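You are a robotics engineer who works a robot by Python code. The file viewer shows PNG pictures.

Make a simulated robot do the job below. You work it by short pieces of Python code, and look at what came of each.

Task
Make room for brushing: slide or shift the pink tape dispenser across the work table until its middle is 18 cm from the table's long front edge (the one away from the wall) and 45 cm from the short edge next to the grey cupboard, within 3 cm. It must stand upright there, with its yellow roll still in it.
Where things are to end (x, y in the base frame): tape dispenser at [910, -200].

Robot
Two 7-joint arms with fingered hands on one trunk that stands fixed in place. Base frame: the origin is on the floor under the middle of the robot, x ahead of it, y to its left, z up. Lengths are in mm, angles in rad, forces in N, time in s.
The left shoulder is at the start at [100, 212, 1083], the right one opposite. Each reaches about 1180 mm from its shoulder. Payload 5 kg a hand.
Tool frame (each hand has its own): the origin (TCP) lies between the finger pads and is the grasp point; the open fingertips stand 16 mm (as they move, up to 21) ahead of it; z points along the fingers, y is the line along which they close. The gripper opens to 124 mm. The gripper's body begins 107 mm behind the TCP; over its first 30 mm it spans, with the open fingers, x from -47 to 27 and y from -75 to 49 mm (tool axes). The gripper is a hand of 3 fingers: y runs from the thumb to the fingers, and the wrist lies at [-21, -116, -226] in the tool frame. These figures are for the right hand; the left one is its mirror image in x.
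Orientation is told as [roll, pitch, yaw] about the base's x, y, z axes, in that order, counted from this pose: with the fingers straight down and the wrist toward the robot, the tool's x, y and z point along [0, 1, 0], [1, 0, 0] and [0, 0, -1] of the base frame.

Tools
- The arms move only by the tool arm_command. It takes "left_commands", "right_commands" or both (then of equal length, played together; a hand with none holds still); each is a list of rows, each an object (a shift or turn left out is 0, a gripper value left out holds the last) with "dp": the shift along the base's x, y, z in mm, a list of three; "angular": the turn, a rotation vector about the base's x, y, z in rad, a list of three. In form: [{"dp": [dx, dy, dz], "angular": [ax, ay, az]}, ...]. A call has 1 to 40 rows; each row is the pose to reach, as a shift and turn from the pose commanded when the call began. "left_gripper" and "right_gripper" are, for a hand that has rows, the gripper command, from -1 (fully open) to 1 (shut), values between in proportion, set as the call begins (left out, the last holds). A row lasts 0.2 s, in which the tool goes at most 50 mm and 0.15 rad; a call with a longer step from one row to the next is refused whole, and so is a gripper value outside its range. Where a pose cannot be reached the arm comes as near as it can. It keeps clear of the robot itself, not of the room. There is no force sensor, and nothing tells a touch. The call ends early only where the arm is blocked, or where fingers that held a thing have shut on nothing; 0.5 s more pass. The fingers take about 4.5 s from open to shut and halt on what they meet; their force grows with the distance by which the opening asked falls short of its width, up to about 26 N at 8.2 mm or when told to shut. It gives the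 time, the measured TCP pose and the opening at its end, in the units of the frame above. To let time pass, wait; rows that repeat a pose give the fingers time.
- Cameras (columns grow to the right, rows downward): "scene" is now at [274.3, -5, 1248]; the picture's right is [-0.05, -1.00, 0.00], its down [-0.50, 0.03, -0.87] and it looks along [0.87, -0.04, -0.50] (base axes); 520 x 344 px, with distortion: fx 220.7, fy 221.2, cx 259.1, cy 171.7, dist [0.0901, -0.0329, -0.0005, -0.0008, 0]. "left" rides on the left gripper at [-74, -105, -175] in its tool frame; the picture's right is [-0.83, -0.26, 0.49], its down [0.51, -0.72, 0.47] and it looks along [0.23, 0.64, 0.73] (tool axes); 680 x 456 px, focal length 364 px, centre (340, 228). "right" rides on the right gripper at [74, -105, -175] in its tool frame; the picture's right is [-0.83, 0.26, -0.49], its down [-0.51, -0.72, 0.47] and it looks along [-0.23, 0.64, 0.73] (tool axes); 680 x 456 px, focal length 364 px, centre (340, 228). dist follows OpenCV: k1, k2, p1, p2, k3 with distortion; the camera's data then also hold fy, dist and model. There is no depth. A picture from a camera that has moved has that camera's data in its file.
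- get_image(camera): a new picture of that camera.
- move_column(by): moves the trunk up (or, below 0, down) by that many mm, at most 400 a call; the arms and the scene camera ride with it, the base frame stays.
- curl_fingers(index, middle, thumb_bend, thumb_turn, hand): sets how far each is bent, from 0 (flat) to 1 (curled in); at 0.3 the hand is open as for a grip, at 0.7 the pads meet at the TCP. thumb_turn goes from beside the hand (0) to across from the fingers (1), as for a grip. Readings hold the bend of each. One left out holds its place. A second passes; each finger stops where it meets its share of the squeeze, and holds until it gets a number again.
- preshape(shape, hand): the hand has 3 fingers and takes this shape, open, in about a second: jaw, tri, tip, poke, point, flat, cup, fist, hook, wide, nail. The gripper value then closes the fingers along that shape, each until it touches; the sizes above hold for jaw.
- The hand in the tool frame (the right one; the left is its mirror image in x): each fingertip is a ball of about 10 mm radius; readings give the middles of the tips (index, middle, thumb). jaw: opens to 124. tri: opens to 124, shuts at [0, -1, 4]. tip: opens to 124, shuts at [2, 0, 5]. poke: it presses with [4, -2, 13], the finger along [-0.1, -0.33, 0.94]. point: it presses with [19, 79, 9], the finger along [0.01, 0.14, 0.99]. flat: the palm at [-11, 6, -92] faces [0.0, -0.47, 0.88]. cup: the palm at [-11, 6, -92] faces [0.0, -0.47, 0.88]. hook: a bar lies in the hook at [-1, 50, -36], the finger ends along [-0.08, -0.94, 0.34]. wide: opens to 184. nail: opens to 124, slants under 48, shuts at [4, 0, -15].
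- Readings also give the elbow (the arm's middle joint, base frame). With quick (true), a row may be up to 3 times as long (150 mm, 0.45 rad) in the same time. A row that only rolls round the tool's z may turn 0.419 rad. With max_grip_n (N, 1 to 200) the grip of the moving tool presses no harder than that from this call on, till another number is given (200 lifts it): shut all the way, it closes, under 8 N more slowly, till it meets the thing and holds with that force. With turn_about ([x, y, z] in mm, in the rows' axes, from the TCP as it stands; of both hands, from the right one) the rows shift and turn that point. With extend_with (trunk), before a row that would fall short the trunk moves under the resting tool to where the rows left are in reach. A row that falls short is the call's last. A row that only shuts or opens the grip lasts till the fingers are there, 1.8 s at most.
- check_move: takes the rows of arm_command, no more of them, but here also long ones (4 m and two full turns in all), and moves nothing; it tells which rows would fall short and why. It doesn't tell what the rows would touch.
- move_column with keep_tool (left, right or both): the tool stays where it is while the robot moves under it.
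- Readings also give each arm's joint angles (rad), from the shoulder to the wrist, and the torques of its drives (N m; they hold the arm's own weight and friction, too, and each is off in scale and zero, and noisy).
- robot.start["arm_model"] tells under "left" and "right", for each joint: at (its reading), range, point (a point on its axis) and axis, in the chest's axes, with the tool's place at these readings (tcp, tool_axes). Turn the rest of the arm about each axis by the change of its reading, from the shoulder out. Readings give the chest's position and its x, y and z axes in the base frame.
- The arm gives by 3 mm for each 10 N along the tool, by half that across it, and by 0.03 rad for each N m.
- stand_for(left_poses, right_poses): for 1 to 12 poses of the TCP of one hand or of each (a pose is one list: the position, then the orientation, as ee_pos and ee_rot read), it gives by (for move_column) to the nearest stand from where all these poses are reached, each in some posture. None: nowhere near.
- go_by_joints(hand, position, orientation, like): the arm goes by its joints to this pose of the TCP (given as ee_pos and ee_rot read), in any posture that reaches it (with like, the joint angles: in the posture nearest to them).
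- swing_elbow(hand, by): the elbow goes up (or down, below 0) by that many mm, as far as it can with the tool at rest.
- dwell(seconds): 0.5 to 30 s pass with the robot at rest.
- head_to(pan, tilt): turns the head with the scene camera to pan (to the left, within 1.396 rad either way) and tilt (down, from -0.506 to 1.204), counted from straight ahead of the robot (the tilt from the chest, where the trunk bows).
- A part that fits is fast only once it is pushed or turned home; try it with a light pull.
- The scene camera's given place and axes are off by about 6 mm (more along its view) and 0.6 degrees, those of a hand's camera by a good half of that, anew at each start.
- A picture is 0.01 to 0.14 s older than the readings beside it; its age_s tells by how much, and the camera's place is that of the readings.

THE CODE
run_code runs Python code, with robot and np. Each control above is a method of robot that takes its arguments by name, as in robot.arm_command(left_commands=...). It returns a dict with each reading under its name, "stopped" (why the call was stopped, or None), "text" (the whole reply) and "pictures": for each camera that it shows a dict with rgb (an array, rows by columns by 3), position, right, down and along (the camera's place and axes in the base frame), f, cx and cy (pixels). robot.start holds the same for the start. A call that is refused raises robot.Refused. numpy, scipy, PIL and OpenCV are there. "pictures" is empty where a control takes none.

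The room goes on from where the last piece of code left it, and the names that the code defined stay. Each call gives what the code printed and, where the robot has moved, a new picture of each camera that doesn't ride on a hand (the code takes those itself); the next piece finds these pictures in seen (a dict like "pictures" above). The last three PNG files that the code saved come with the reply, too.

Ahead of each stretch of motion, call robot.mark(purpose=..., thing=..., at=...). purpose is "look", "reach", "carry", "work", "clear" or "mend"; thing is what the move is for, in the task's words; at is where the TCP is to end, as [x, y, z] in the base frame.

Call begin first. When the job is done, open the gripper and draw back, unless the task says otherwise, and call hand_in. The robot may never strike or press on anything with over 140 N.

Request:
begin()

```text
The code runs in /workdir/runs/start0.
t: 0.0
left_ee_pos: [758.3, 218.5, 984.3]
left_ee_rot: [0.0, 0.0, 0.001]
left_opening: 123.9
left_shape: jaw
left_bend: [0.3, 0.3, 0.3, 0.97]
left_fingertips: [[-8.7, 70.7, 3.8], [16.1, 71.1, 4.8], [-0.3, -71.8, 2.2]]
left_joint angles: [1.578, 0.543, -0.374, 1.998, 0.677, -2.011, 0.583]
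left_joint torques: [37.17, 7.66, 9.66, -1.33, -0.49, 1.77, 0.12]
left_elbow: [458.8, 447.5, 865.4]
right_ee_pos: [619.1, -311.3, 1006.3]
right_ee_rot: [0.0, 0.0, -0.001]
right_opening: 123.6
right_shape: jaw
right_bend: [0.3, 0.3, 0.3, 0.97]
right_fingertips: [[9.2, 70.6, 4.6], [-15.6, 72.0, 4.7], [-0.8, -72.0, 2.1]]
right_joint angles: [1.599, 1.133, -0.456, 2.288, -1.955, 1.765, -2.293]
right_joint torques: [23.23, 16.27, 14.69, -0.18, -0.96, -1.01, 0.49]
right_elbow: [300.5, -638.2, 984.8]
trunk travel left (down, up): [-272.0, 292.0]
chest position: [83.3, -0.2, 1094.1]
chest axes: [[0.8057, -0.0002, -0.5923], [0.0002, 1.0, 0.0], [0.5923, -0.0001, 0.8057]]
head pan, tilt: [-0.051, 0.52]
at 0 s; pictures: scene
```

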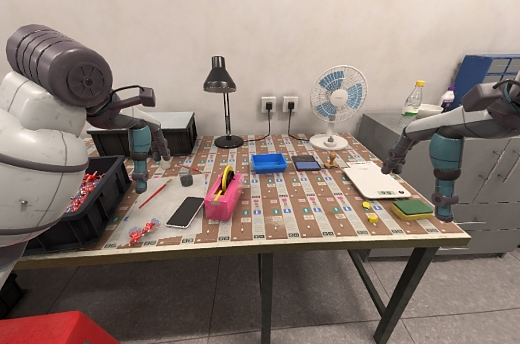

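```python
from PIL import Image
import cv2
print(robot.start.keys())
print(robot.start['text'])
def save(p,name,scale=1,crop=None):
    im=Image.fromarray(p['rgb'])
    if crop: im=im.crop(crop)
    im=im.resize((int(im.width*scale),int(im.height*scale)),Image.BICUBIC)
    im.save(name)
P={}
for c in ['scene','left','right']:
    r=robot.get_image(camera=c)
    P[c]=r['pictures'][c]
    print(c,{k:v for k,v in P[c].items() if k!='rgb'})
save(P['scene'],'scene.png',3)
save(P['left'],'left.png',2)
save(P['right'],'right.png',2)
```

```text
dict_keys(['stopped', 'text', 't', 'left_ee_pos', 'left_ee_rot', 'left_opening', 'left_shape', 'left_bend', 'left_fingertips', 'left_joint angles', 'left_joint torques', 'left_elbow', 'right_ee_pos', 'right_ee_rot', 'right_opening', 'right_shape', 'right_bend', 'right_fingertips', 'right_joint angles', 'right_joint torques', 'right_elbow', 'trunk travel left (down, up)', 'chest position', 'chest axes', 'head pan, tilt', 'pictures', 'arm_model'])
t: 0.0
left_ee_pos: [758.3, 218.5, 984.3]
left_ee_rot: [0.0, 0.0, 0.001]
left_opening: 123.9
left_shape: jaw
left_bend: [0.3, 0.3, 0.3, 0.97]
left_fingertips: [[-8.7, 70.7, 3.8], [16.1, 71.1, 4.8], [-0.3, -71.8, 2.2]]
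left_joint angles: [1.578, 0.543, -0.374, 1.998, 0.677, -2.011, 0.583]
left_joint torques: [37.17, 7.66, 9.66, -1.33, -0.49, 1.77, 0.12]
left_elbow: [458.8, 447.5, 865.4]
right_ee_pos: [619.1, -311.3, 1006.3]
right_ee_rot: [0.0, 0.0, -0.001]
right_opening: 123.6
right_shape: jaw
right_bend: [0.3, 0.3, 0.3, 0.97]
right_fingertips: [[9.2, 70.6, 4.6], [-15.6, 72.0, 4.7], [-0.8, -72.0, 2.1]]
right_joint angles: [1.599, 1.133, -0.456, 2.288, -1.955, 1.765, -2.293]
right_joint torques: [23.23, 16.27, 14.69, -0.18, -0.96, -1.01, 0.49]
right_elbow: [300.5, -638.2, 984.8]
trunk travel left (down, up): [-272.0, 292.0]
chest position: [83.3, -0.2, 1094.1]
chest axes: [[0.8057, -0.0002, -0.5923], [0.0002, 1.0, 0.0], [0.5923, -0.0001, 0.8057]]
head pan, tilt: [-0.051, 0.52]
scene {'position': array([ 274.3,   -5. , 1248. ]), 'right': array([-0.0514, -0.9987,  0.    ]), 'down': array([-0.4957,  0.0255, -0.8681]), 'along': array([ 0.867 , -0.0446, -0.4964]), 'f': 220.7, 'cx': 259.1, 'cy': 171.7, 'fy': 221.2, 'dist': array([ 0.0901, -0.0329, -0.0005, -0.0008,  0.    ]), 'model': 'radial', 'age_s': 0.038}
left {'position': array([ 655.1,  144.9, 1158.8]), 'right': array([-0.2619, -0.8304, -0.4919]), 'down': array([-0.7216,  0.5069, -0.4715]), 'along': array([ 0.6409,  0.2315, -0.7319]), 'f': 364.0, 'cx': 340.0, 'cy': 228.0, 'age_s': 0.044}
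right {'position': array([ 515.4, -238.3, 1180.8]), 'right': array([ 0.261 , -0.8301,  0.4929]), 'down': array([-0.7223, -0.5067, -0.4708]), 'along': array([ 0.6404, -0.2332, -0.7317]), 'f': 364.0, 'cx': 340.0, 'cy': 228.0, 'age_s': 0.024}
at 0 s; pictures: scene.png, left.png, right.png
```

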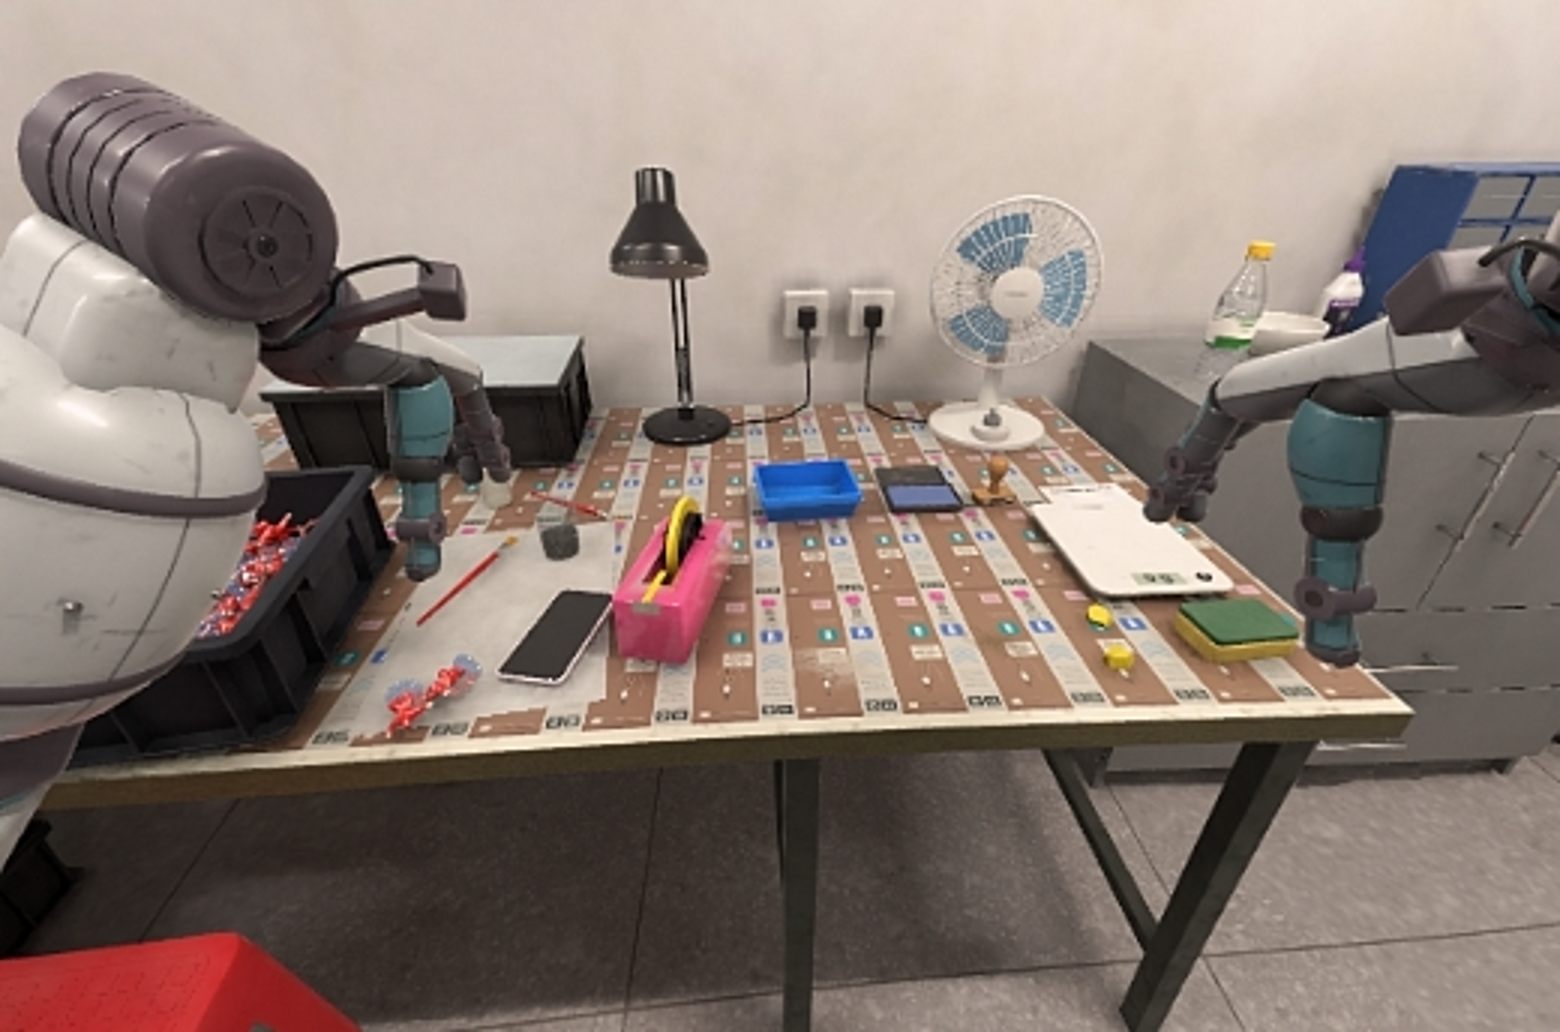

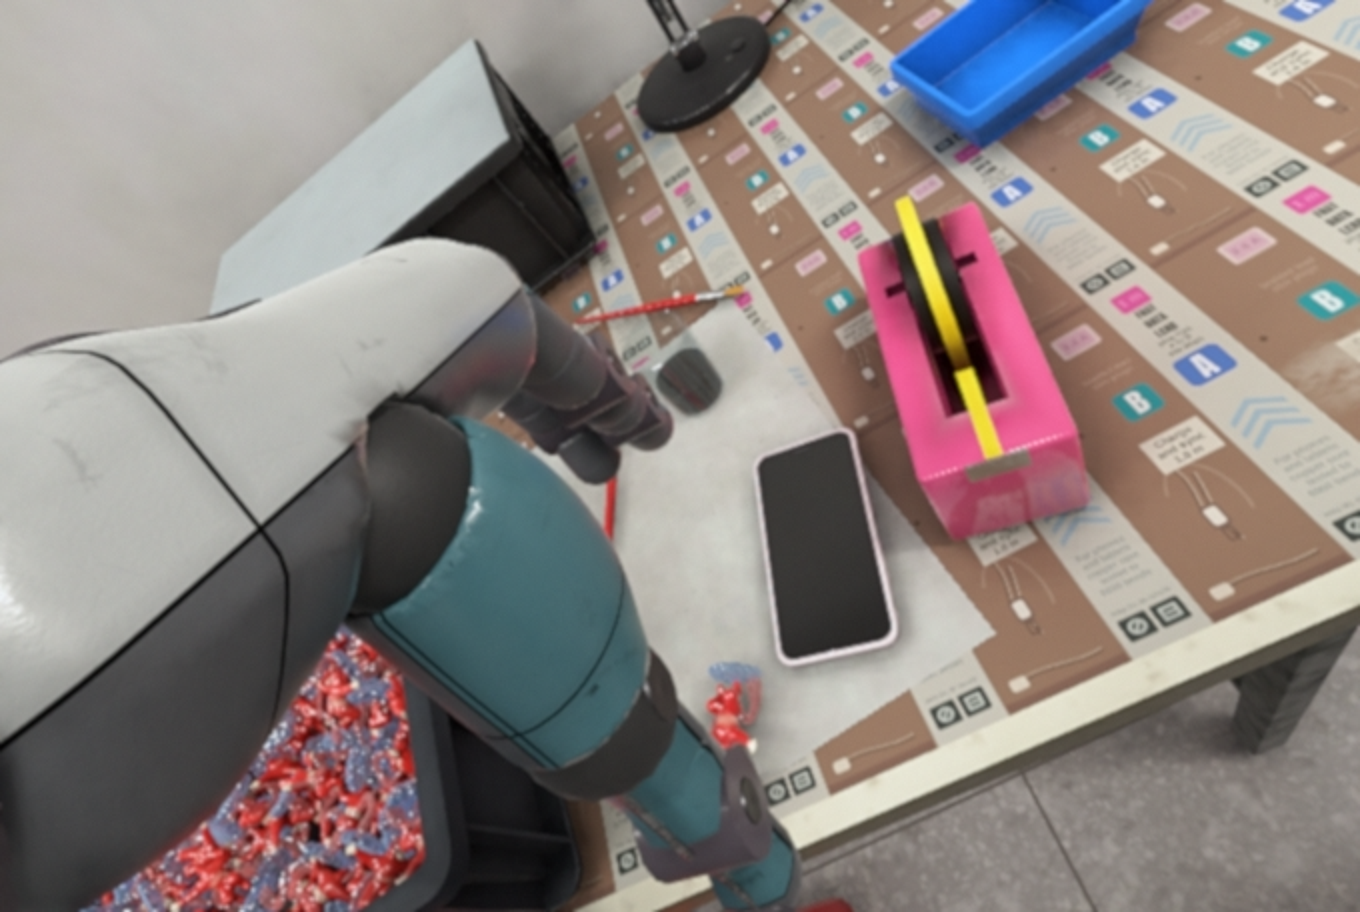

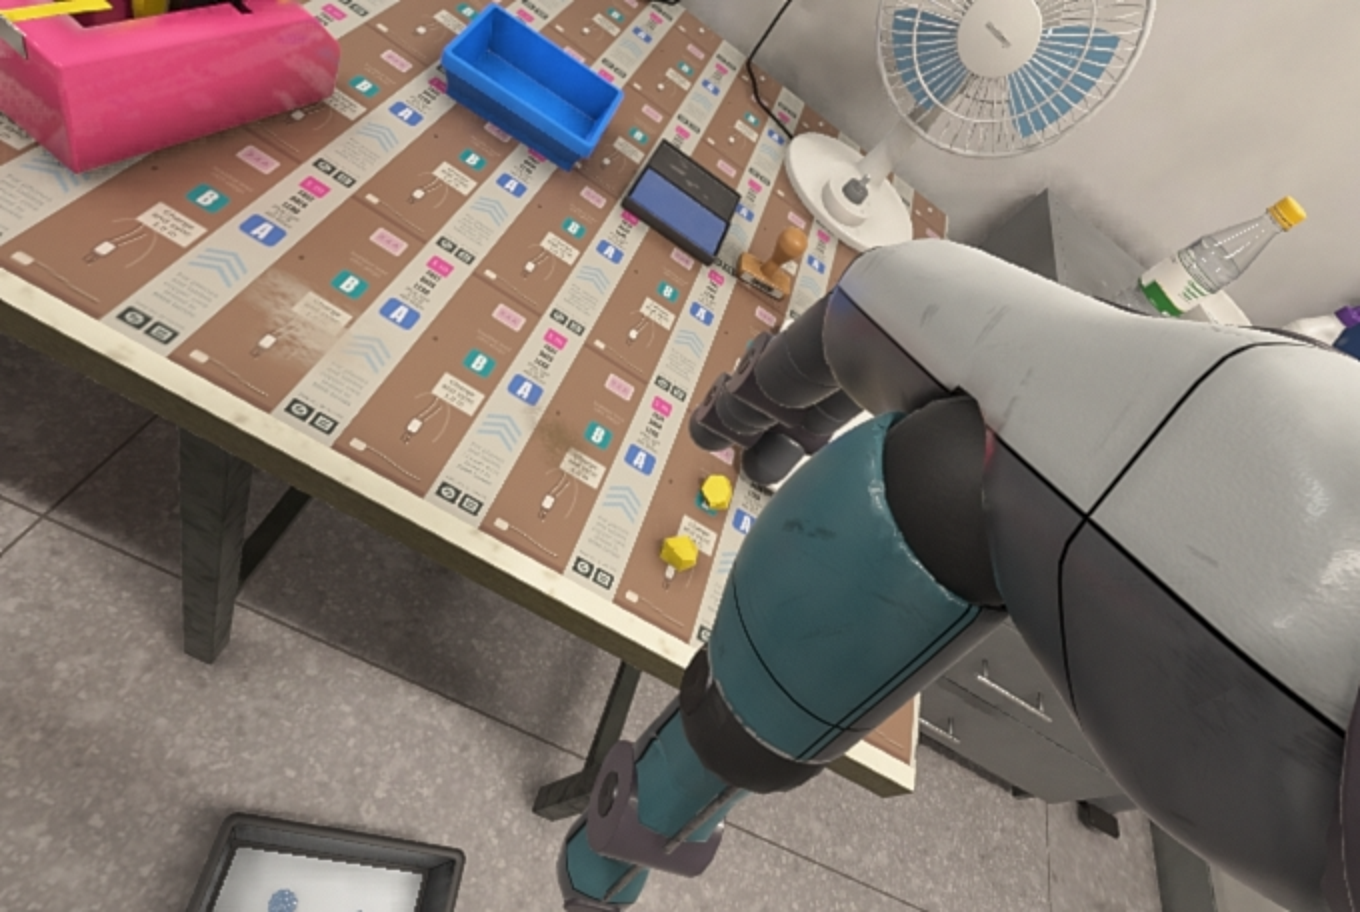

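```python
from PIL import ImageDraw
def ray(p,u,v):
    if 'dist' in p:
        K=np.array([[p['f'],0,p['cx']],[0,p['fy'],p['cy']],[0,0,1]])
        x,y=cv2.undistortPoints(np.array([[[u,v]]],float),K,np.array(p['dist']))[0,0]
    else:
        x=(u-p['cx'])/p['f']; y=(v-p['cy'])/p['f']
    d=x*np.array(p['right'])+y*np.array(p['down'])+np.array(p['along'])
    return np.array(p['position'],float),d/np.linalg.norm(d)
def proj(p,X):
    X=np.atleast_2d(np.array(X,float))-p['position']
    c=np.stack([X@p['right'],X@p['down'],X@p['along']],1)
    if 'dist' in p:
        K=np.array([[p['f'],0,p['cx']],[0,p['fy'],p['cy']],[0,0,1]])
        return cv2.projectPoints(c,np.zeros(3),np.zeros(3),K,np.array(p['dist']))[0][:,0]
    return np.stack([c[:,0]/c[:,2]*p['f']+p['cx'],c[:,1]/c[:,2]*p['f']+p['cy']],1)
def onz(p,u,v,z):
    o,d=ray(p,u,v); return o+d*(z-o[2])/d[2]
def tri(obs):
    A=np.zeros((3,3));b=np.zeros(3);R=[]
    for p,u,v in obs:
        o,d=ray(p,u,v);M=np.eye(3)-np.outer(d,d);A+=M;b+=M@o;R.append((o,M))
    X=np.linalg.solve(A,b)
    return X.round(1),[round(float(np.linalg.norm(M@(X-o))),1) for o,M in R]
def zoom(p,box,name,s=8,step=10,pts=None):
    im=Image.fromarray(p['rgb']).crop(box)
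    im=im.resize((im.width*s,im.height*s),Image.BICUBIC)
    d=ImageDraw.Draw(im)
    for u in range((box[0]//step+1)*step,box[2],step):
        x=(u-box[0]+.5)*s; d.line([(x,0),(x,8)],fill='white'); d.text((x+2,8),str(u),fill='cyan')
        for v in range((box[1]//step+1)*step,box[3],step):
            y=(v-box[1]+.5)*s; d.ellipse([x-1,y-1,x+1,y+1],fill='cyan')
    for v in range((box[1]//step+1)*step,box[3],step):
        y=(v-box[1]+.5)*s; d.line([(0,y),(8,y)],fill='white'); d.text((10,y-4),str(v),fill='cyan')
    if pts is not None:
        for u,v in pts:
            x=(u-box[0]+.5)*s;y=(v-box[1]+.5)*s
            d.ellipse([x-3,y-3,x+3,y+3],outline='lime')
    im.save(name)
zoom(P['scene'],(180,145,300,245),'a.png',10)
zoom(P['left'],(400,70,580,290),'b.png',5)
zoom(P['right'],(0,0,220,150),'c.png',6)
```

```text
at 0 s; pictures: a.png, b.png, c.png
```

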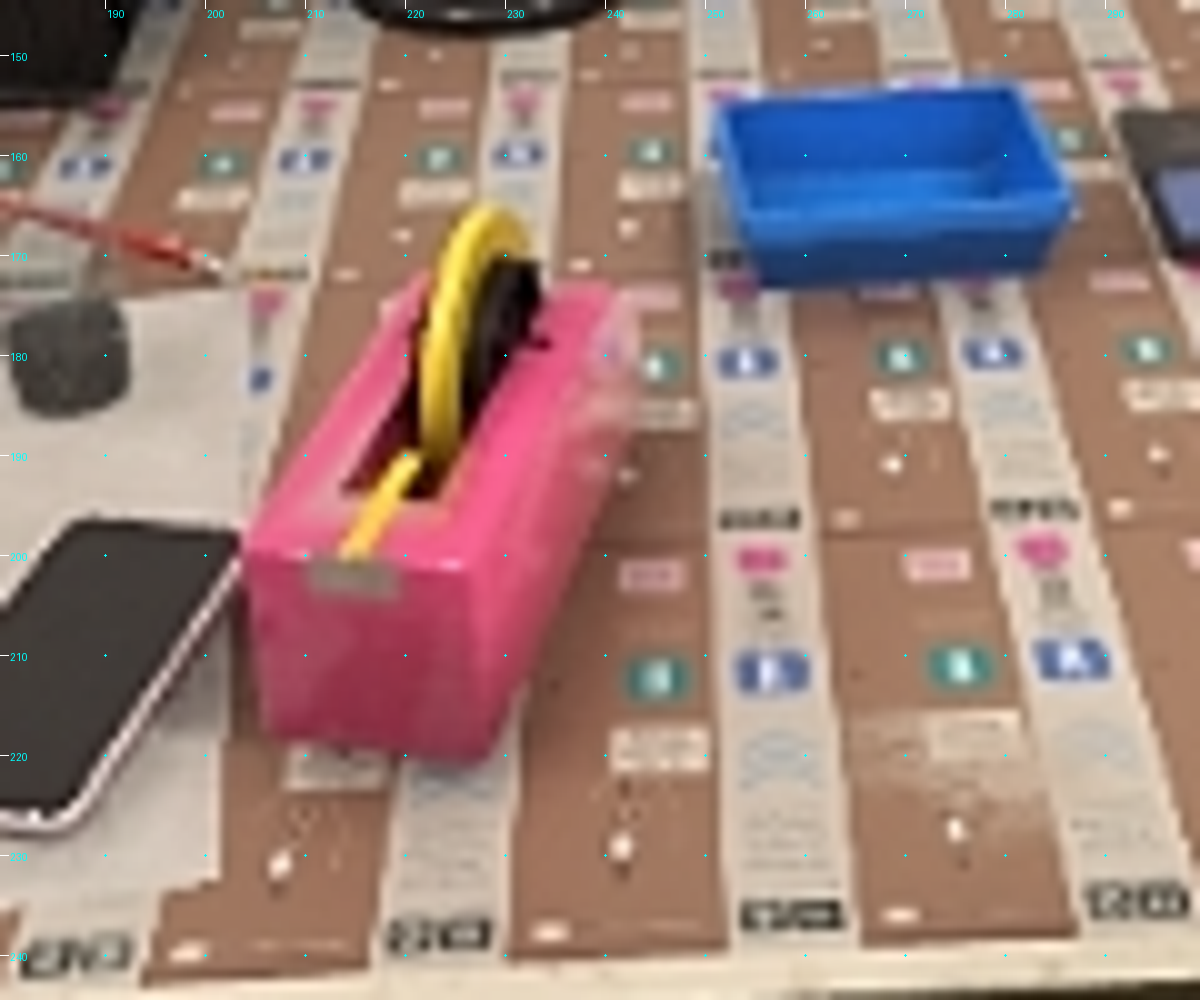

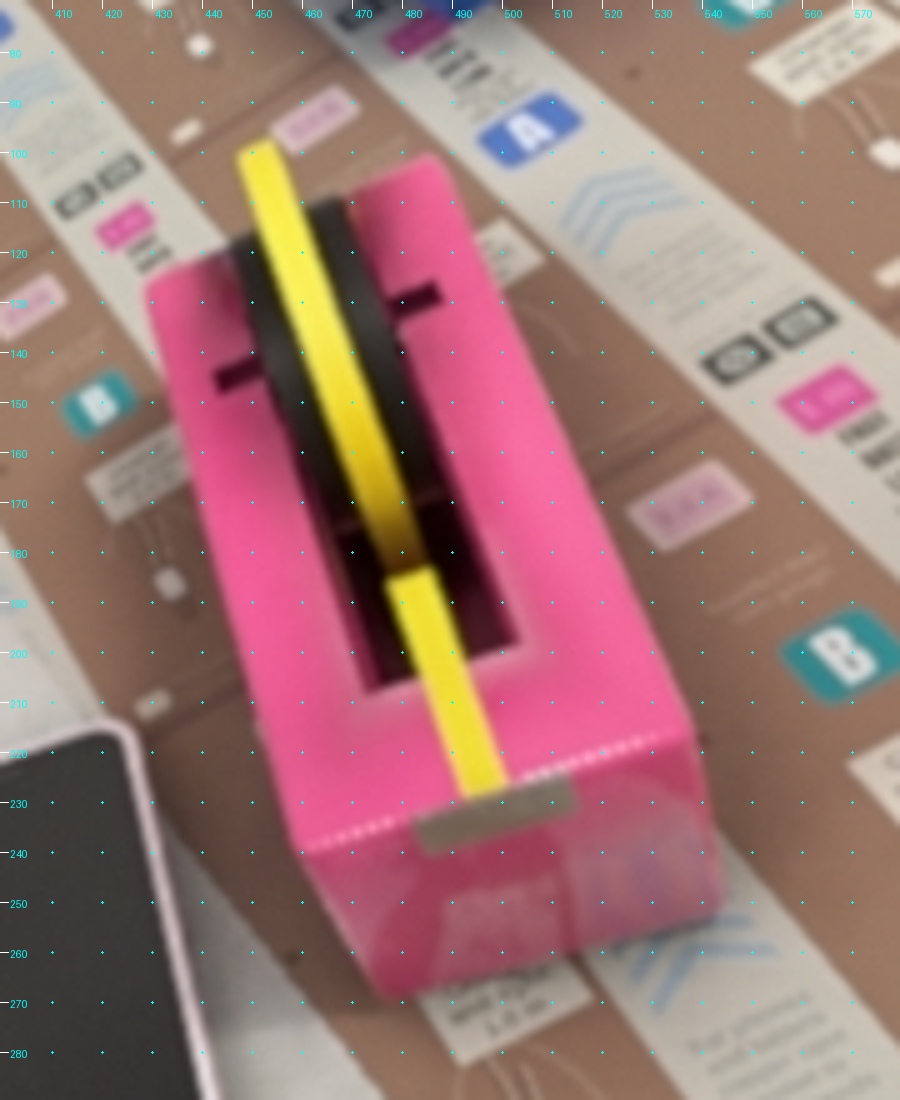

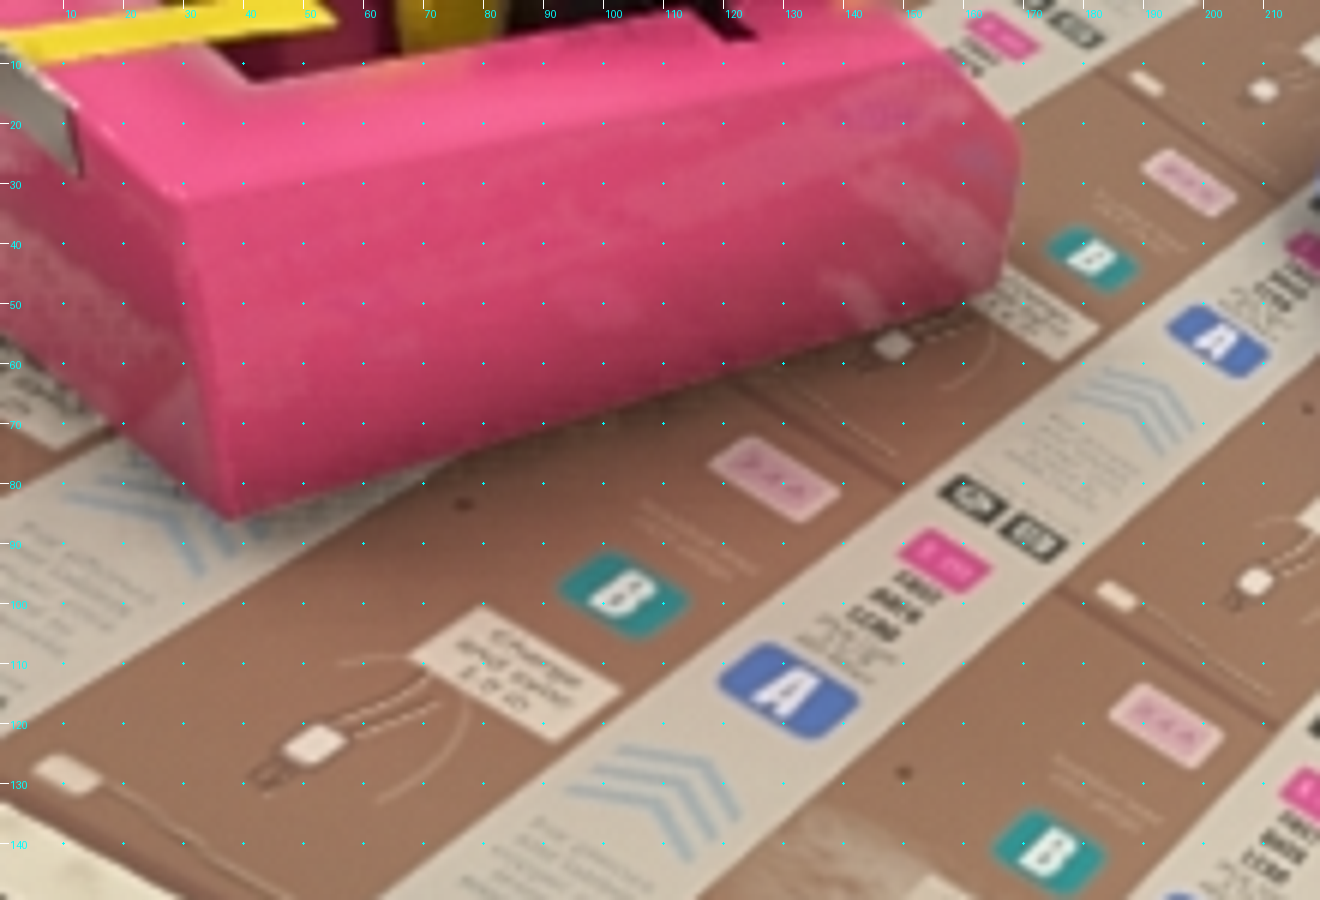

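```python
S,L,R=P['scene'],P['left'],P['right']
print('B',tri([(S,245.3,212.2),(L,569,200.5),(R,103.3,98.5)]))
print('A',tri([(S,256.7,211.7),(L,602,182),(R,131,117)]))
print('plug',tri([(S,241.6,229.1),(L,607.3,257.5),(R,52,123.5)]))
print('B2',tri([(S,245,181),(L,549,68.5),(R,181.5,42.6)]))
print('front right bottom',tri([(S,228,221),(L,544,252.5),(R,38,86.5)]))
print('front right top',tri([(S,226.5,201.3),(L,538,215.5),(R,30,32.5)]))
print('front left top',tri([(S,203.8,199.7),(L,459,240)]))
print('front left bot',tri([(S,206.5,218),(L,476,269.5)]))
print('slot front right',tri([(S,223,194),(L,503.5,198.5),(R,41.5,13.3)]))
print('axle right',tri([(S,234.3,179),(L,487.5,128),(R,123,6.3)]))
print('rear right top',tri([(S,240.5,173),(L,487,100)]))
print('roll top',tri([(S,228,164.5),(L,451,99)]))
print('blue corner',tri([(S,253.7,166),(L,487,61),(R,221.5,24)]))
```

```text
B (array([879.2,   8.3, 738. ]), [4.2, 2.3, 2.9])
A (array([880.4, -31.5, 735.9]), [4.6, 1.6, 3.3])
plug (array([802.7,  20.3, 735.8]), [3.5, 2.3, 2.7])
B2 (array([973.2, -23.1, 822.4]), [36.3, 23.5, 17.3])
front right bottom (array([838.2,  65.4, 738.8]), [4.1, 3.1, 3.6])
front right top (array([838.1,  64.5, 819.6]), [4.5, 2.9, 3.1])
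front left top (array([850.3, 138.5, 822.7]), [2.5, 2.5])
front left bot (array([848.9, 138.1, 748.6]), [2.4, 2.4])
slot front right (array([872.9,  78.6, 821.2]), [5.1, 2.9, 3.4])
axle right (array([967.2,  44.3, 820.5]), [6.5, 3.4, 3.8])
rear right top (array([985.5,  27.1, 837.8]), [0.6, 0.6])
roll top (array([967.8,  68.3, 884.1]), [1.0, 1.0])
blue corner (array([1116.6,  -31.5,  787.2]), [9.3, 7.0, 5.6])
at 0 s; pictures: none, as the robot has not moved
```

```python
def ortho(p,z,x0=650,x1=1350,y0=-750,y1=350,s=1.2):
    H=int((x1-x0)*s);W=int((y1-y0)*s)
    xs=x1-np.arange(H)/s; ys=y1-np.arange(W)/s
    X,Y=np.meshgrid(xs,ys,indexing='ij')
    Q=np.stack([X.ravel(),Y.ravel(),np.full(X.size,z)],1)-p['position']
    c=np.stack([Q@p['right'],Q@p['down'],Q@p['along']],1)
    x=c[:,0]/c[:,2];y=c[:,1]/c[:,2]
    fy=p['f']
    if 'dist' in p:
        k1,k2,p1,p2,k3=p['dist'];r2=x*x+y*y;k=1+k1*r2+k2*r2*r2
        x,y=x*k+2*p1*x*y+p2*(r2+2*x*x),y*k+p1*(r2+2*y*y)+2*p2*x*y; fy=p['fy']
    u=(x*p['f']+p['cx']).reshape(H,W).astype('f4');v=(y*fy+p['cy']).reshape(H,W).astype('f4')
    im=Image.fromarray(cv2.remap(p['rgb'],u,v,cv2.INTER_CUBIC))
    d=ImageDraw.Draw(im)
    for xx in range(int(np.ceil(x0/100)*100),x1,100):
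        d.line([(0,(x1-xx)*s),(W,(x1-xx)*s)],fill=(0,255,255));d.text((2,(x1-xx)*s+2),str(xx),fill='white')
    for yy in range(int(np.ceil(y0/100)*100),y1,100):
        d.line([((y1-yy)*s,0),((y1-yy)*s,H)],fill=(0,255,255));d.text(((y1-yy)*s+2,2),str(yy),fill='white')
    return im
ortho(S,738).save('a.png');ortho(L,738).save('b.png');ortho(R,738).save('c.png')
for n,(u,v) in dict(fr=(38,86.5),rr=(166,47)).items(): print('R',n,onz(R,u,v,738))
for n,(u,v) in dict(fr=(544,252.5),fl=(476,269.5)).items(): print('L',n,onz(L,u,v,738))
for n,(u,v) in dict(fr=(538,215.5),fl=(459,240),rr=(487,100),rl=(428,126)).items(): print('Ltop',n,onz(L,u,v,820))
```

```text
R fr [841.22054132  63.40294851 738.        ]
R rr [1043.70984208   12.66716323  738.        ]
L fr [835.49573171  64.0164722  738.        ]
L fl [855.10652986 135.79891275 738.        ]
Ltop fr [835.38052914  63.02943454 820.        ]
Ltop fl [853.35740222 136.2212947  820.        ]
Ltop rr [1004.59116184   19.92189792  820.        ]
Ltop rl [1022.69969267   92.43249202  820.        ]
at 0 s; pictures: a.png, b.png, c.png
```

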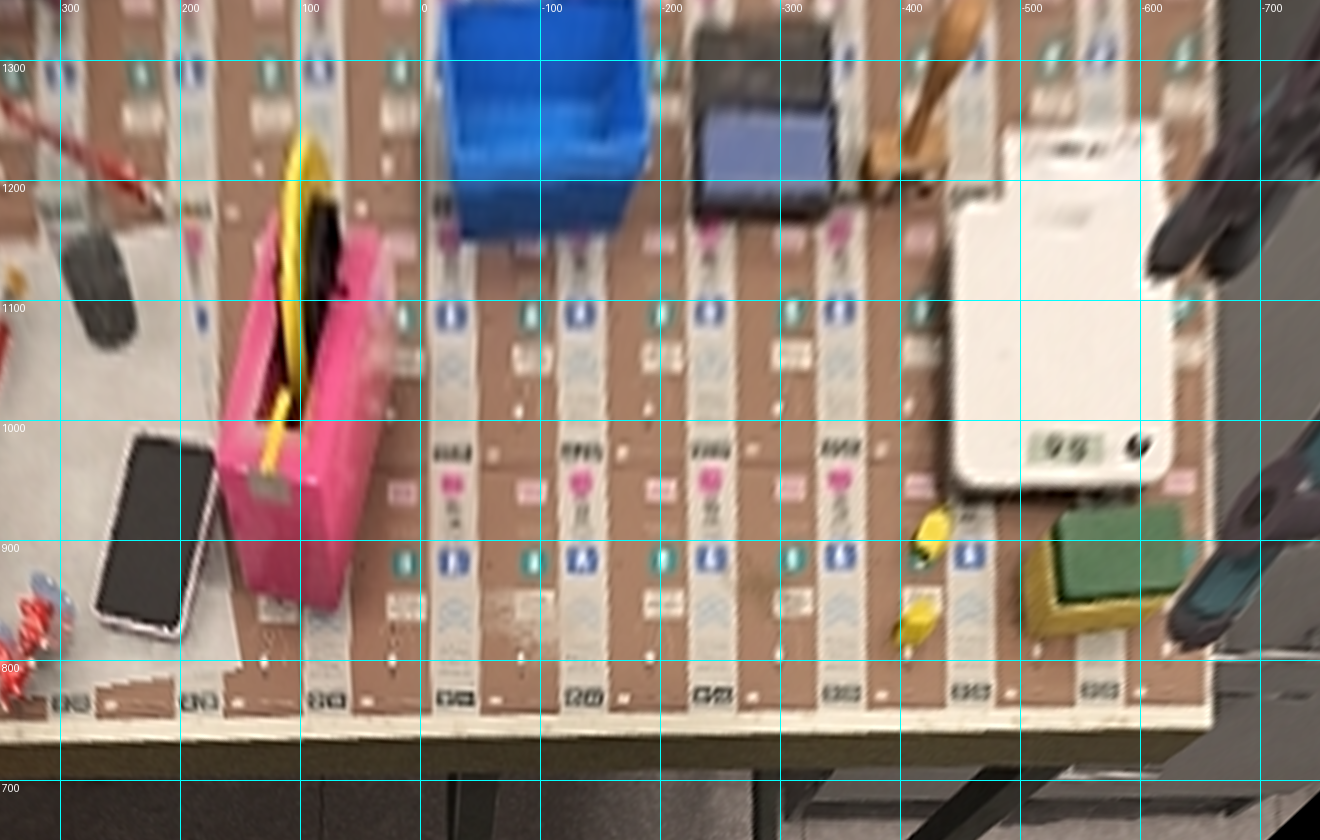

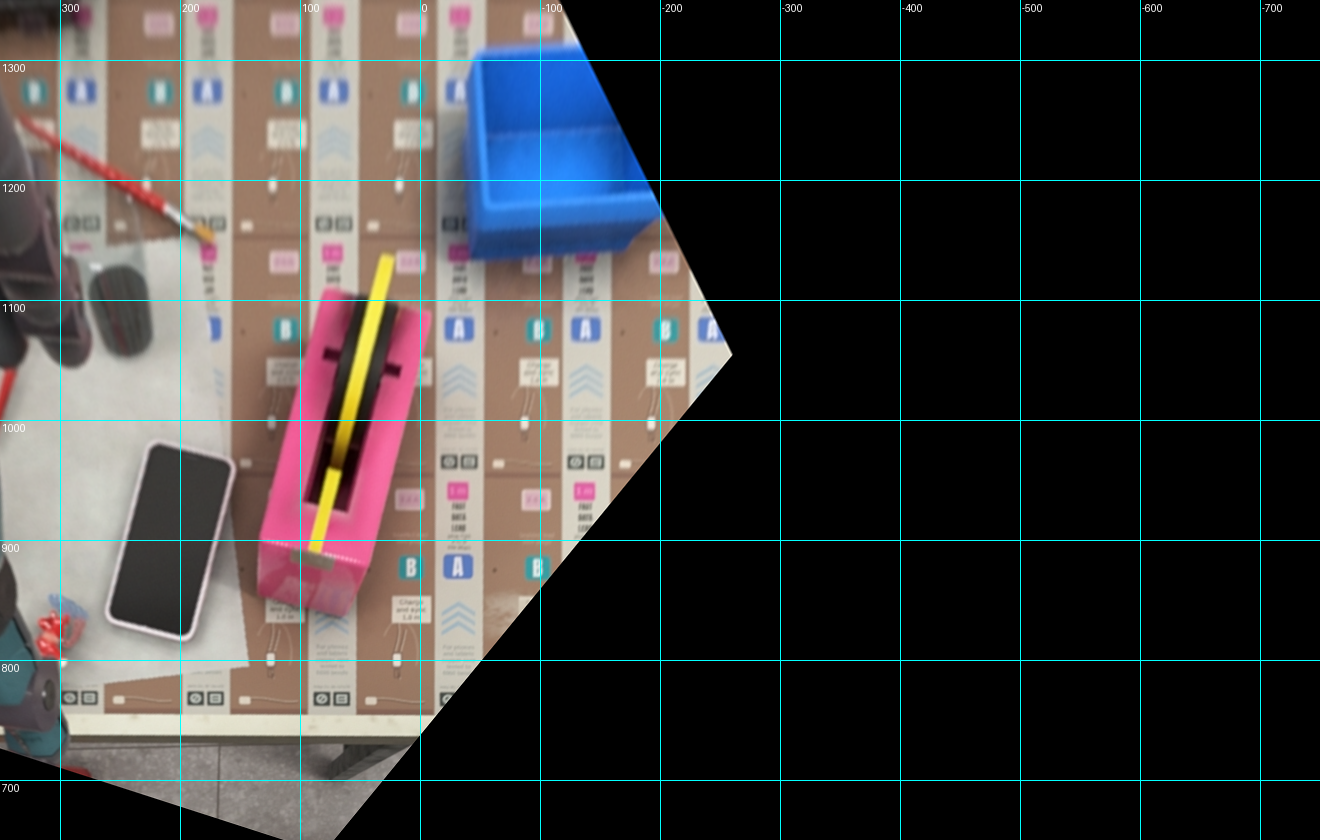

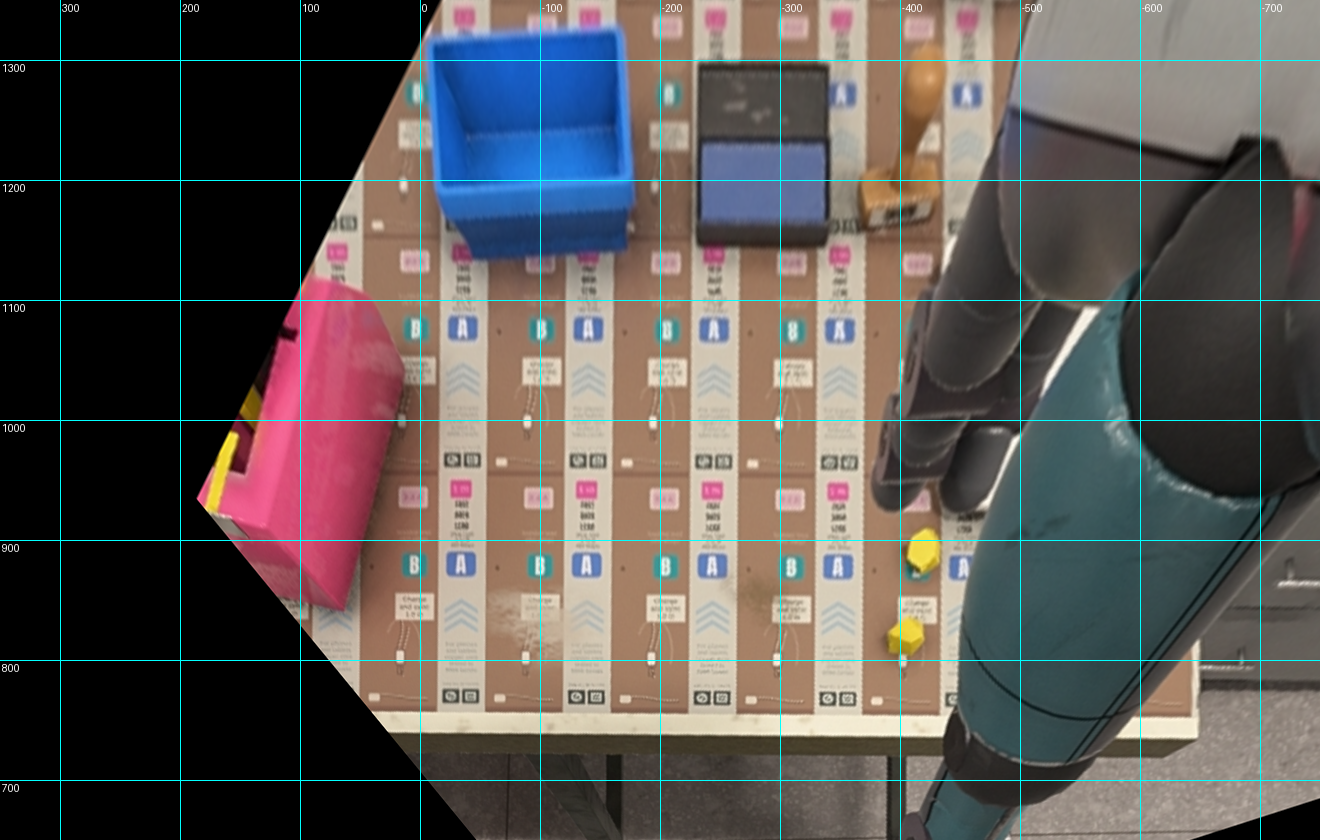

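```python
from scipy.spatial.transform import Rotation as Rot
R0=np.array([[0,1,0],[1,0,0],[0,0,-1.]]).T
def Rm(rpy): return Rot.from_euler('xyz',rpy).as_matrix()@R0
def rpy(M): return Rot.from_matrix(M@R0.T).as_euler('xyz')
th=np.radians(-14.2); a=np.array([np.cos(th),np.sin(th),0]); b=np.array([-np.sin(th),np.cos(th),0]); Z=np.array([0,0,1.])
F=np.array([847,100,738.])
def D(s,w,h): return F+s*a+w*b+h*Z
circ=[D(130+57*np.cos(t),0,78+57*np.sin(t)) for t in np.linspace(0,np.pi,19)]
box=[D(s,w,h) for s in (0,209) for w in (-37.5,37.5) for h in (0,82)]
zoom(S,(180,145,300,245),'a.png',8,pts=proj(S,circ+box))
zoom(L,(400,70,580,290),'b.png',4,pts=proj(L,circ+box))
zoom(S,(0,120,200,280),'c.png',6)
print(robot.start['arm_model'])
def grasp_R(hand,t):
    z=np.sin(t)*a-np.cos(t)*Z
    y=b if hand=='right' else -b
    return np.stack([np.cross(y,z),y,z],1)
st=robot.start
mv=np.array([912,-199,738])-D(104.5,0,0); print('move',mv)
for hand in ('left','right'):
  for t in (20,30,40):
    G=grasp_R(hand,np.radians(t)); p=D(92,0,42)
    p0=np.array(st[hand+'_ee_pos']); rv=Rot.from_matrix(G@Rm(st[hand+'_ee_rot']).T).as_rotvec()
    rows=[dict(dp=list(q-p0),angular=list(rv)) for q in (p-100*G[:,2],p,p+mv,p+mv-110*G[:,2])]
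    print(hand,t,rpy(G),robot.check_move(**{hand+'_commands':rows})['text'])
```

```text
{'left': {'at': [1.57725, 0.54245, -0.3728, 1.99927, 0.67632, -2.00992, 0.58277], 'range': [[-1.15192, 2.96706], [-0.40143, 2.56563], [-2.56563, 2.56563], [0.03491, 2.51327], [-2.86234, 2.86234], [-2.00713, 2.00713], [-3.00197, 3.00197]], 'point': [[20.0, 127.9, 0.0], [20.0, 211.7, 0.0], [142.9, 285.8, 0.8], [436.3, 447.5, 36.1], [440.1, 389.3, 169.8], [382.9, 239.7, 423.8], [435.6, 239.7, 408.0]], 'axis': [[0.0, -1.0, 0.0], [-0.0064, 0.0, 1.0], [-0.8565, -0.5162, -0.0055], [0.4831, -0.7977, -0.3611], [0.1903, 0.4982, -0.846], [-0.1582, -0.8349, -0.5272], [-0.9579, 0.0001, 0.2873]], 'slides': [False, False, False, False, False, False, False], 'tcp': [609.8, 218.3, 310.6], 'tool_axes': [[0.0002, 1.0, 0.0001], [0.8059, -0.0002, 0.5921], [0.5921, 0.0, -0.8059]]}, 'right': {'at': [1.59785, 1.13202, -0.45518, 2.28865, -1.95529, 1.76435, -2.29319], 'range': [[-1.15192, 2.96706], [-0.40143, 2.56563], [-2.56563, 2.56563], [0.03491, 2.51327], [-2.86234, 2.86234], [-2.00713, 2.00713], [-3.00197, 3.00197]], 'point': [[20.0, -128.0, 0.0], [20.0, -211.7, 0.0], [81.0, -341.7, 1.6], [236.6, -638.1, 38.1], [257.2, -554.1, 155.5], [257.8, -333.1, 358.8], [310.5, -333.1, 343.0]], 'axis': [[0.0, -1.0, 0.0], [0.0271, 0.0, -0.9996], [0.4247, -0.9053, 0.0115], [-0.8247, -0.3816, 0.4175], [0.0019, 0.7362, 0.6768], [-0.215, 0.6613, -0.7187], [0.958, -0.0002, -0.2868]], 'slides': [False, False, False, False, False, False, False], 'tcp': [484.7, -311.8, 245.7], 'tool_axes': [[0.0002, 1.0, 0.0], [0.8056, -0.0002, 0.5925], [0.5925, -0.0001, -0.8056]]}}
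move [ -36.30703906 -273.36537818    0.        ]
left 20 [ 0.34906585  0.         -1.81863308] every row is in reach
left fingertips at the last pose, as now bent (base frame): [[840.0, -254.0, 876.0], [863.0, -260.0, 884.0], [882.0, -117.0, 881.0]]
left 30 [ 5.23598776e-01  2.22044605e-16 -1.81863308e+00] every row is in reach
left fingertips at the last pose, as now bent (base frame): [[824.0, -250.0, 867.0], [845.0, -255.0, 879.0], [866.0, -113.0, 873.0]]
left 40 [ 0.6981317   0.         -1.81863308] every row is in reach
left fingertips at the last pose, as now bent (base frame): [[810.0, -247.0, 855.0], [829.0, -251.0, 870.0], [851.0, -109.0, 863.0]]
right 20 [-0.34906585  0.          1.32295957] right hand would fall short: row 1, 2, 3, 4 (row 1: joint 7 at its end (1 is at the shoulder); short by 104.0 mm and 0.279 rad; another posture of the arm reaches the last pose; with extend_with the robot looks for a place from which the rows are in reach)
right fingertips at the last pose, as now bent (base frame): [[874.0, -117.0, 876.0], [898.0, -121.0, 884.0], [847.0, -257.0, 881.0]]
right 30 [-0.52359878  0.          1.32295957] right hand would fall short: row 2, 3, 4 (row 2: joint 3, 7 at its end (1 is at the shoulder); short by 89.0 mm and 0.0 rad; another posture of the arm reaches the last pose; with extend_with the robot looks for a place from which the rows are in reach)
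right fingertips at the last pose, as now bent (base frame): [[859.0, -113.0, 867.0], [881.0, -117.0, 879.0], [830.0, -253.0, 873.0]]
right 40 [-6.98131701e-01  2.22044605e-16  1.32295957e+00] every row is in reach
right fingertips at the last pose, as now bent (base frame): [[845.0, -109.0, 855.0], [864.0, -113.0, 870.0], [815.0, -249.0, 862.0]]
at 0 s; pictures: scene, a.png, b.png, c.png
```

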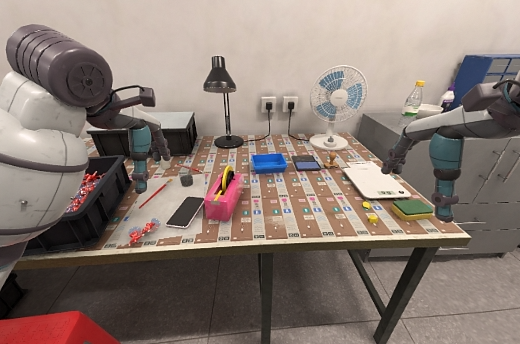

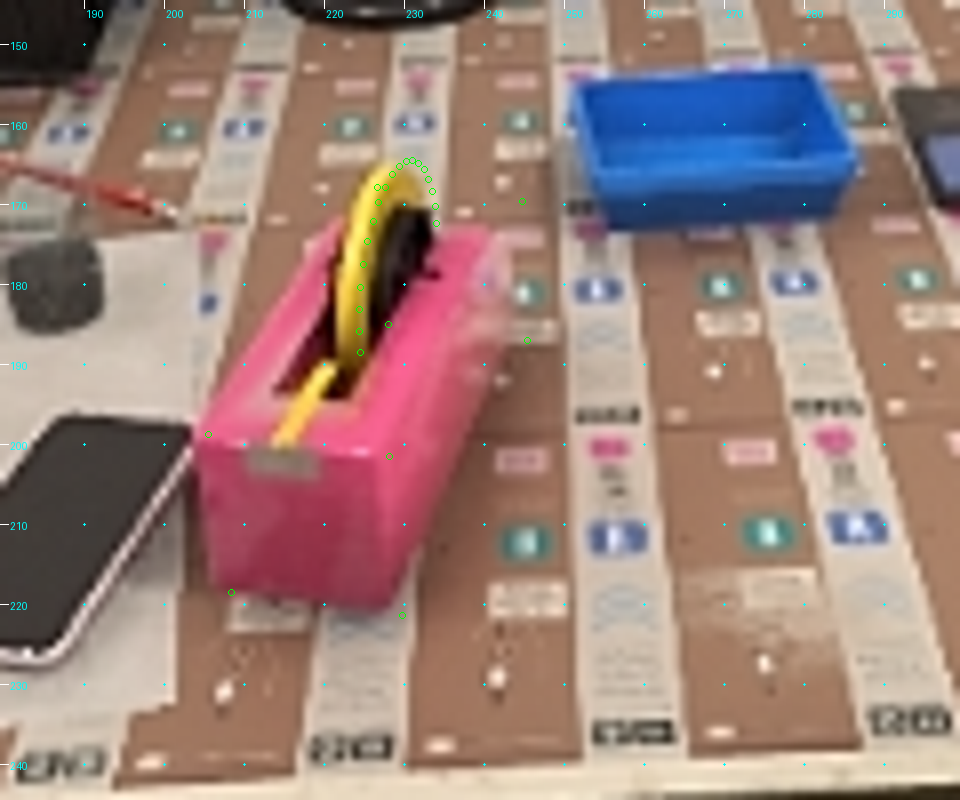

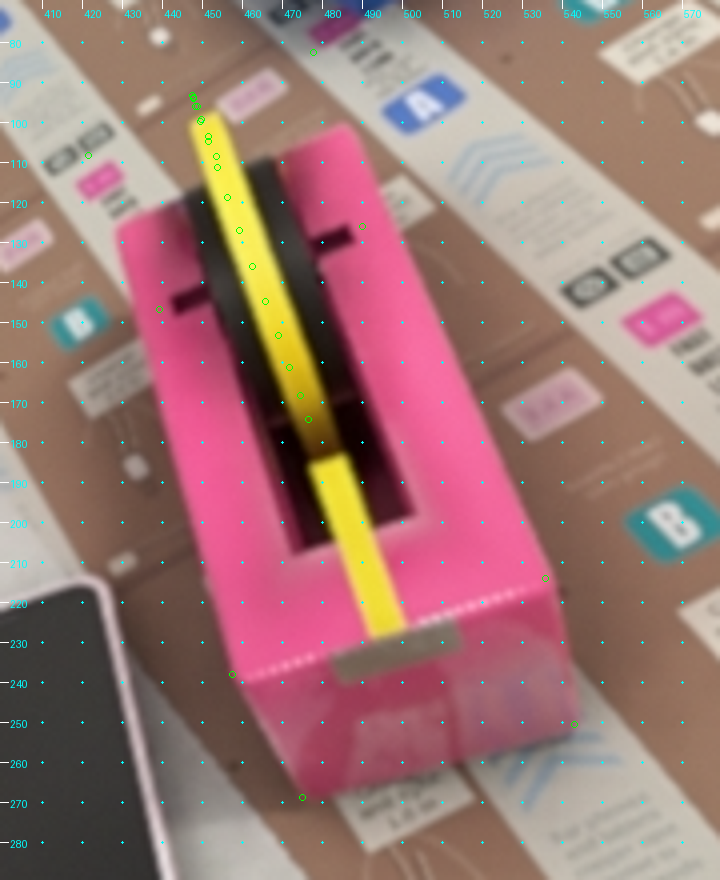

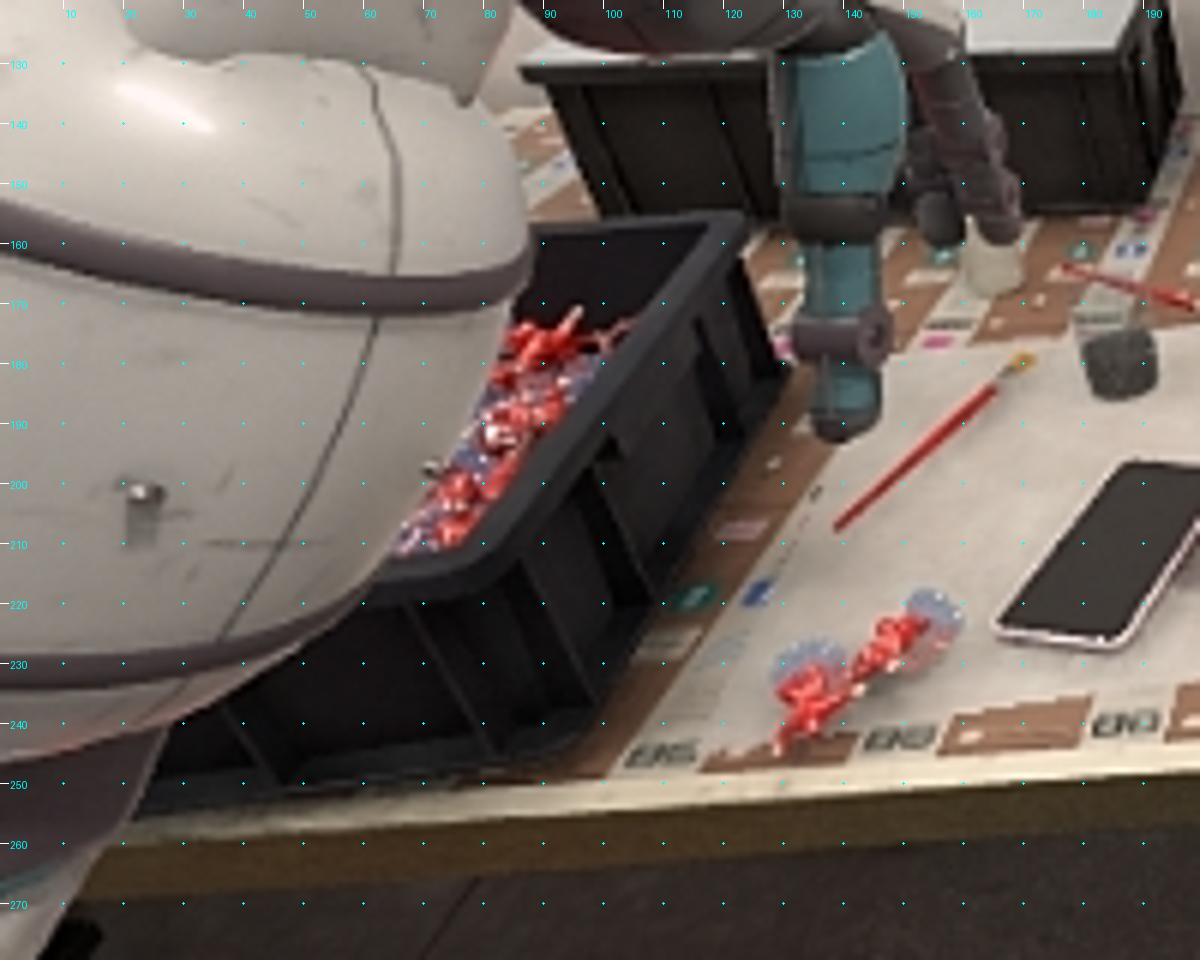

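```python
print('bin bottom',onz(S,95,245,738),onz(S,131,181,738))
print('bin top',tri([(S,79,216),(L,222,440)]))
print('red',tri([(S,78,311),(L,424,451)]))
for z in (400,500,600,700): print(onz(S,78,311,z),onz(S,120,343,z))
t=np.radians(32); G=grasp_R('left',t); pg=D(88,0,42)
pre=D(45,0,125)
print('grasp',pg,'pre',pre,'wrist',pg+G@[21,-116,-226],pre+G@[21,-116,-226])
p0=np.array(st['left_ee_pos']); M0=Rm(st['left_ee_rot']); rv=Rot.from_matrix(G@M0.T).as_rotvec()
def ease(n,ramp=3):
    v=np.minimum(np.minimum(np.arange(1,n+1),np.arange(n,0,-1)),ramp).astype(float)
    return np.cumsum(v)/v.sum()
rows=[]
for u in ease(16):
    d=(pre-p0)*np.array([u,u,u*u])
    M=Rot.from_rotvec(rv*u).as_matrix()@M0
    rows.append(dict(dp=d.tolist(),angular=(rv*u).tolist()))
    tips=np.array([p0+d+M@np.array(q) for q in st['left_fingertips']])-F
    print(round(u,2),np.stack([tips@a,tips@b,tips@Z],1).round().tolist())
print(np.linalg.norm(rv),robot.check_move(left_commands=rows)['text'])
```

```text
bin bottom [766.92990245 440.52250824 738.        ] [1113.60988298  494.32343993  738.        ]
bin top (array([769.1, 444. , 843.1]), [1.8, 1.8])
red (array([666.4, 356. , 669. ]), [76.0, 76.0])
[785.42417751 618.28052451 400.        ] [673.12217807 421.40433956 400.        ]
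[725.15009997 544.78046266 500.        ] [626.09126084 371.12080895 500.        ]
[664.87602244 471.2804008  600.        ] [579.06034362 320.83727835 600.        ]
[604.6019449  397.78033895 700.        ] [532.02942639 270.55374774 700.        ]
grasp [932.31119079  78.41295004 780.        ] pre [890.62504075  88.96116764 863.        ] wrist [861.92923427 215.87837167 982.78717428] [ 820.24308422  226.42658926 1065.78717428]
0.02 [[-40.0, 97.0, 243.0], [-45.0, 121.0, 242.0], [-181.0, 76.0, 243.0]]
0.07 [[-32.0, 87.0, 244.0], [-35.0, 111.0, 244.0], [-175.0, 78.0, 241.0]]
0.14 [[-21.0, 71.0, 244.0], [-21.0, 96.0, 245.0], [-164.0, 80.0, 237.0]]
0.21 [[-12.0, 55.0, 242.0], [-8.0, 80.0, 244.0], [-151.0, 83.0, 232.0]]
0.29 [[-3.0, 40.0, 239.0], [3.0, 64.0, 242.0], [-138.0, 85.0, 226.0]]
0.36 [[4.0, 25.0, 234.0], [14.0, 48.0, 238.0], [-123.0, 87.0, 220.0]]
0.43 [[11.0, 11.0, 228.0], [23.0, 32.0, 233.0], [-108.0, 89.0, 212.0]]
0.5 [[16.0, -3.0, 220.0], [31.0, 17.0, 226.0], [-91.0, 90.0, 204.0]]
0.57 [[21.0, -16.0, 210.0], [38.0, 2.0, 217.0], [-73.0, 91.0, 195.0]]
0.64 [[25.0, -27.0, 198.0], [44.0, -13.0, 206.0], [-54.0, 90.0, 185.0]]
0.71 [[29.0, -38.0, 185.0], [48.0, -27.0, 194.0], [-35.0, 89.0, 174.0]]
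0.79 [[32.0, -48.0, 171.0], [52.0, -39.0, 181.0], [-15.0, 86.0, 163.0]]
0.86 [[34.0, -57.0, 154.0], [56.0, -51.0, 165.0], [5.0, 83.0, 150.0]]
0.93 [[37.0, -64.0, 136.0], [59.0, -62.0, 148.0], [25.0, 78.0, 137.0]]
0.98 [[39.0, -69.0, 124.0], [60.0, -68.0, 136.0], [39.0, 74.0, 128.0]]
1.0 [[40.0, -71.0, 117.0], [61.0, -71.0, 129.0], [46.0, 72.0, 123.0]]
1.8792037154680687 every row is in reach
left fingertips at the last pose, as now bent (base frame): [[868.0, 21.0, 855.0], [889.0, 16.0, 867.0], [910.0, 158.0, 861.0]]
at 0 s; pictures: scene
```

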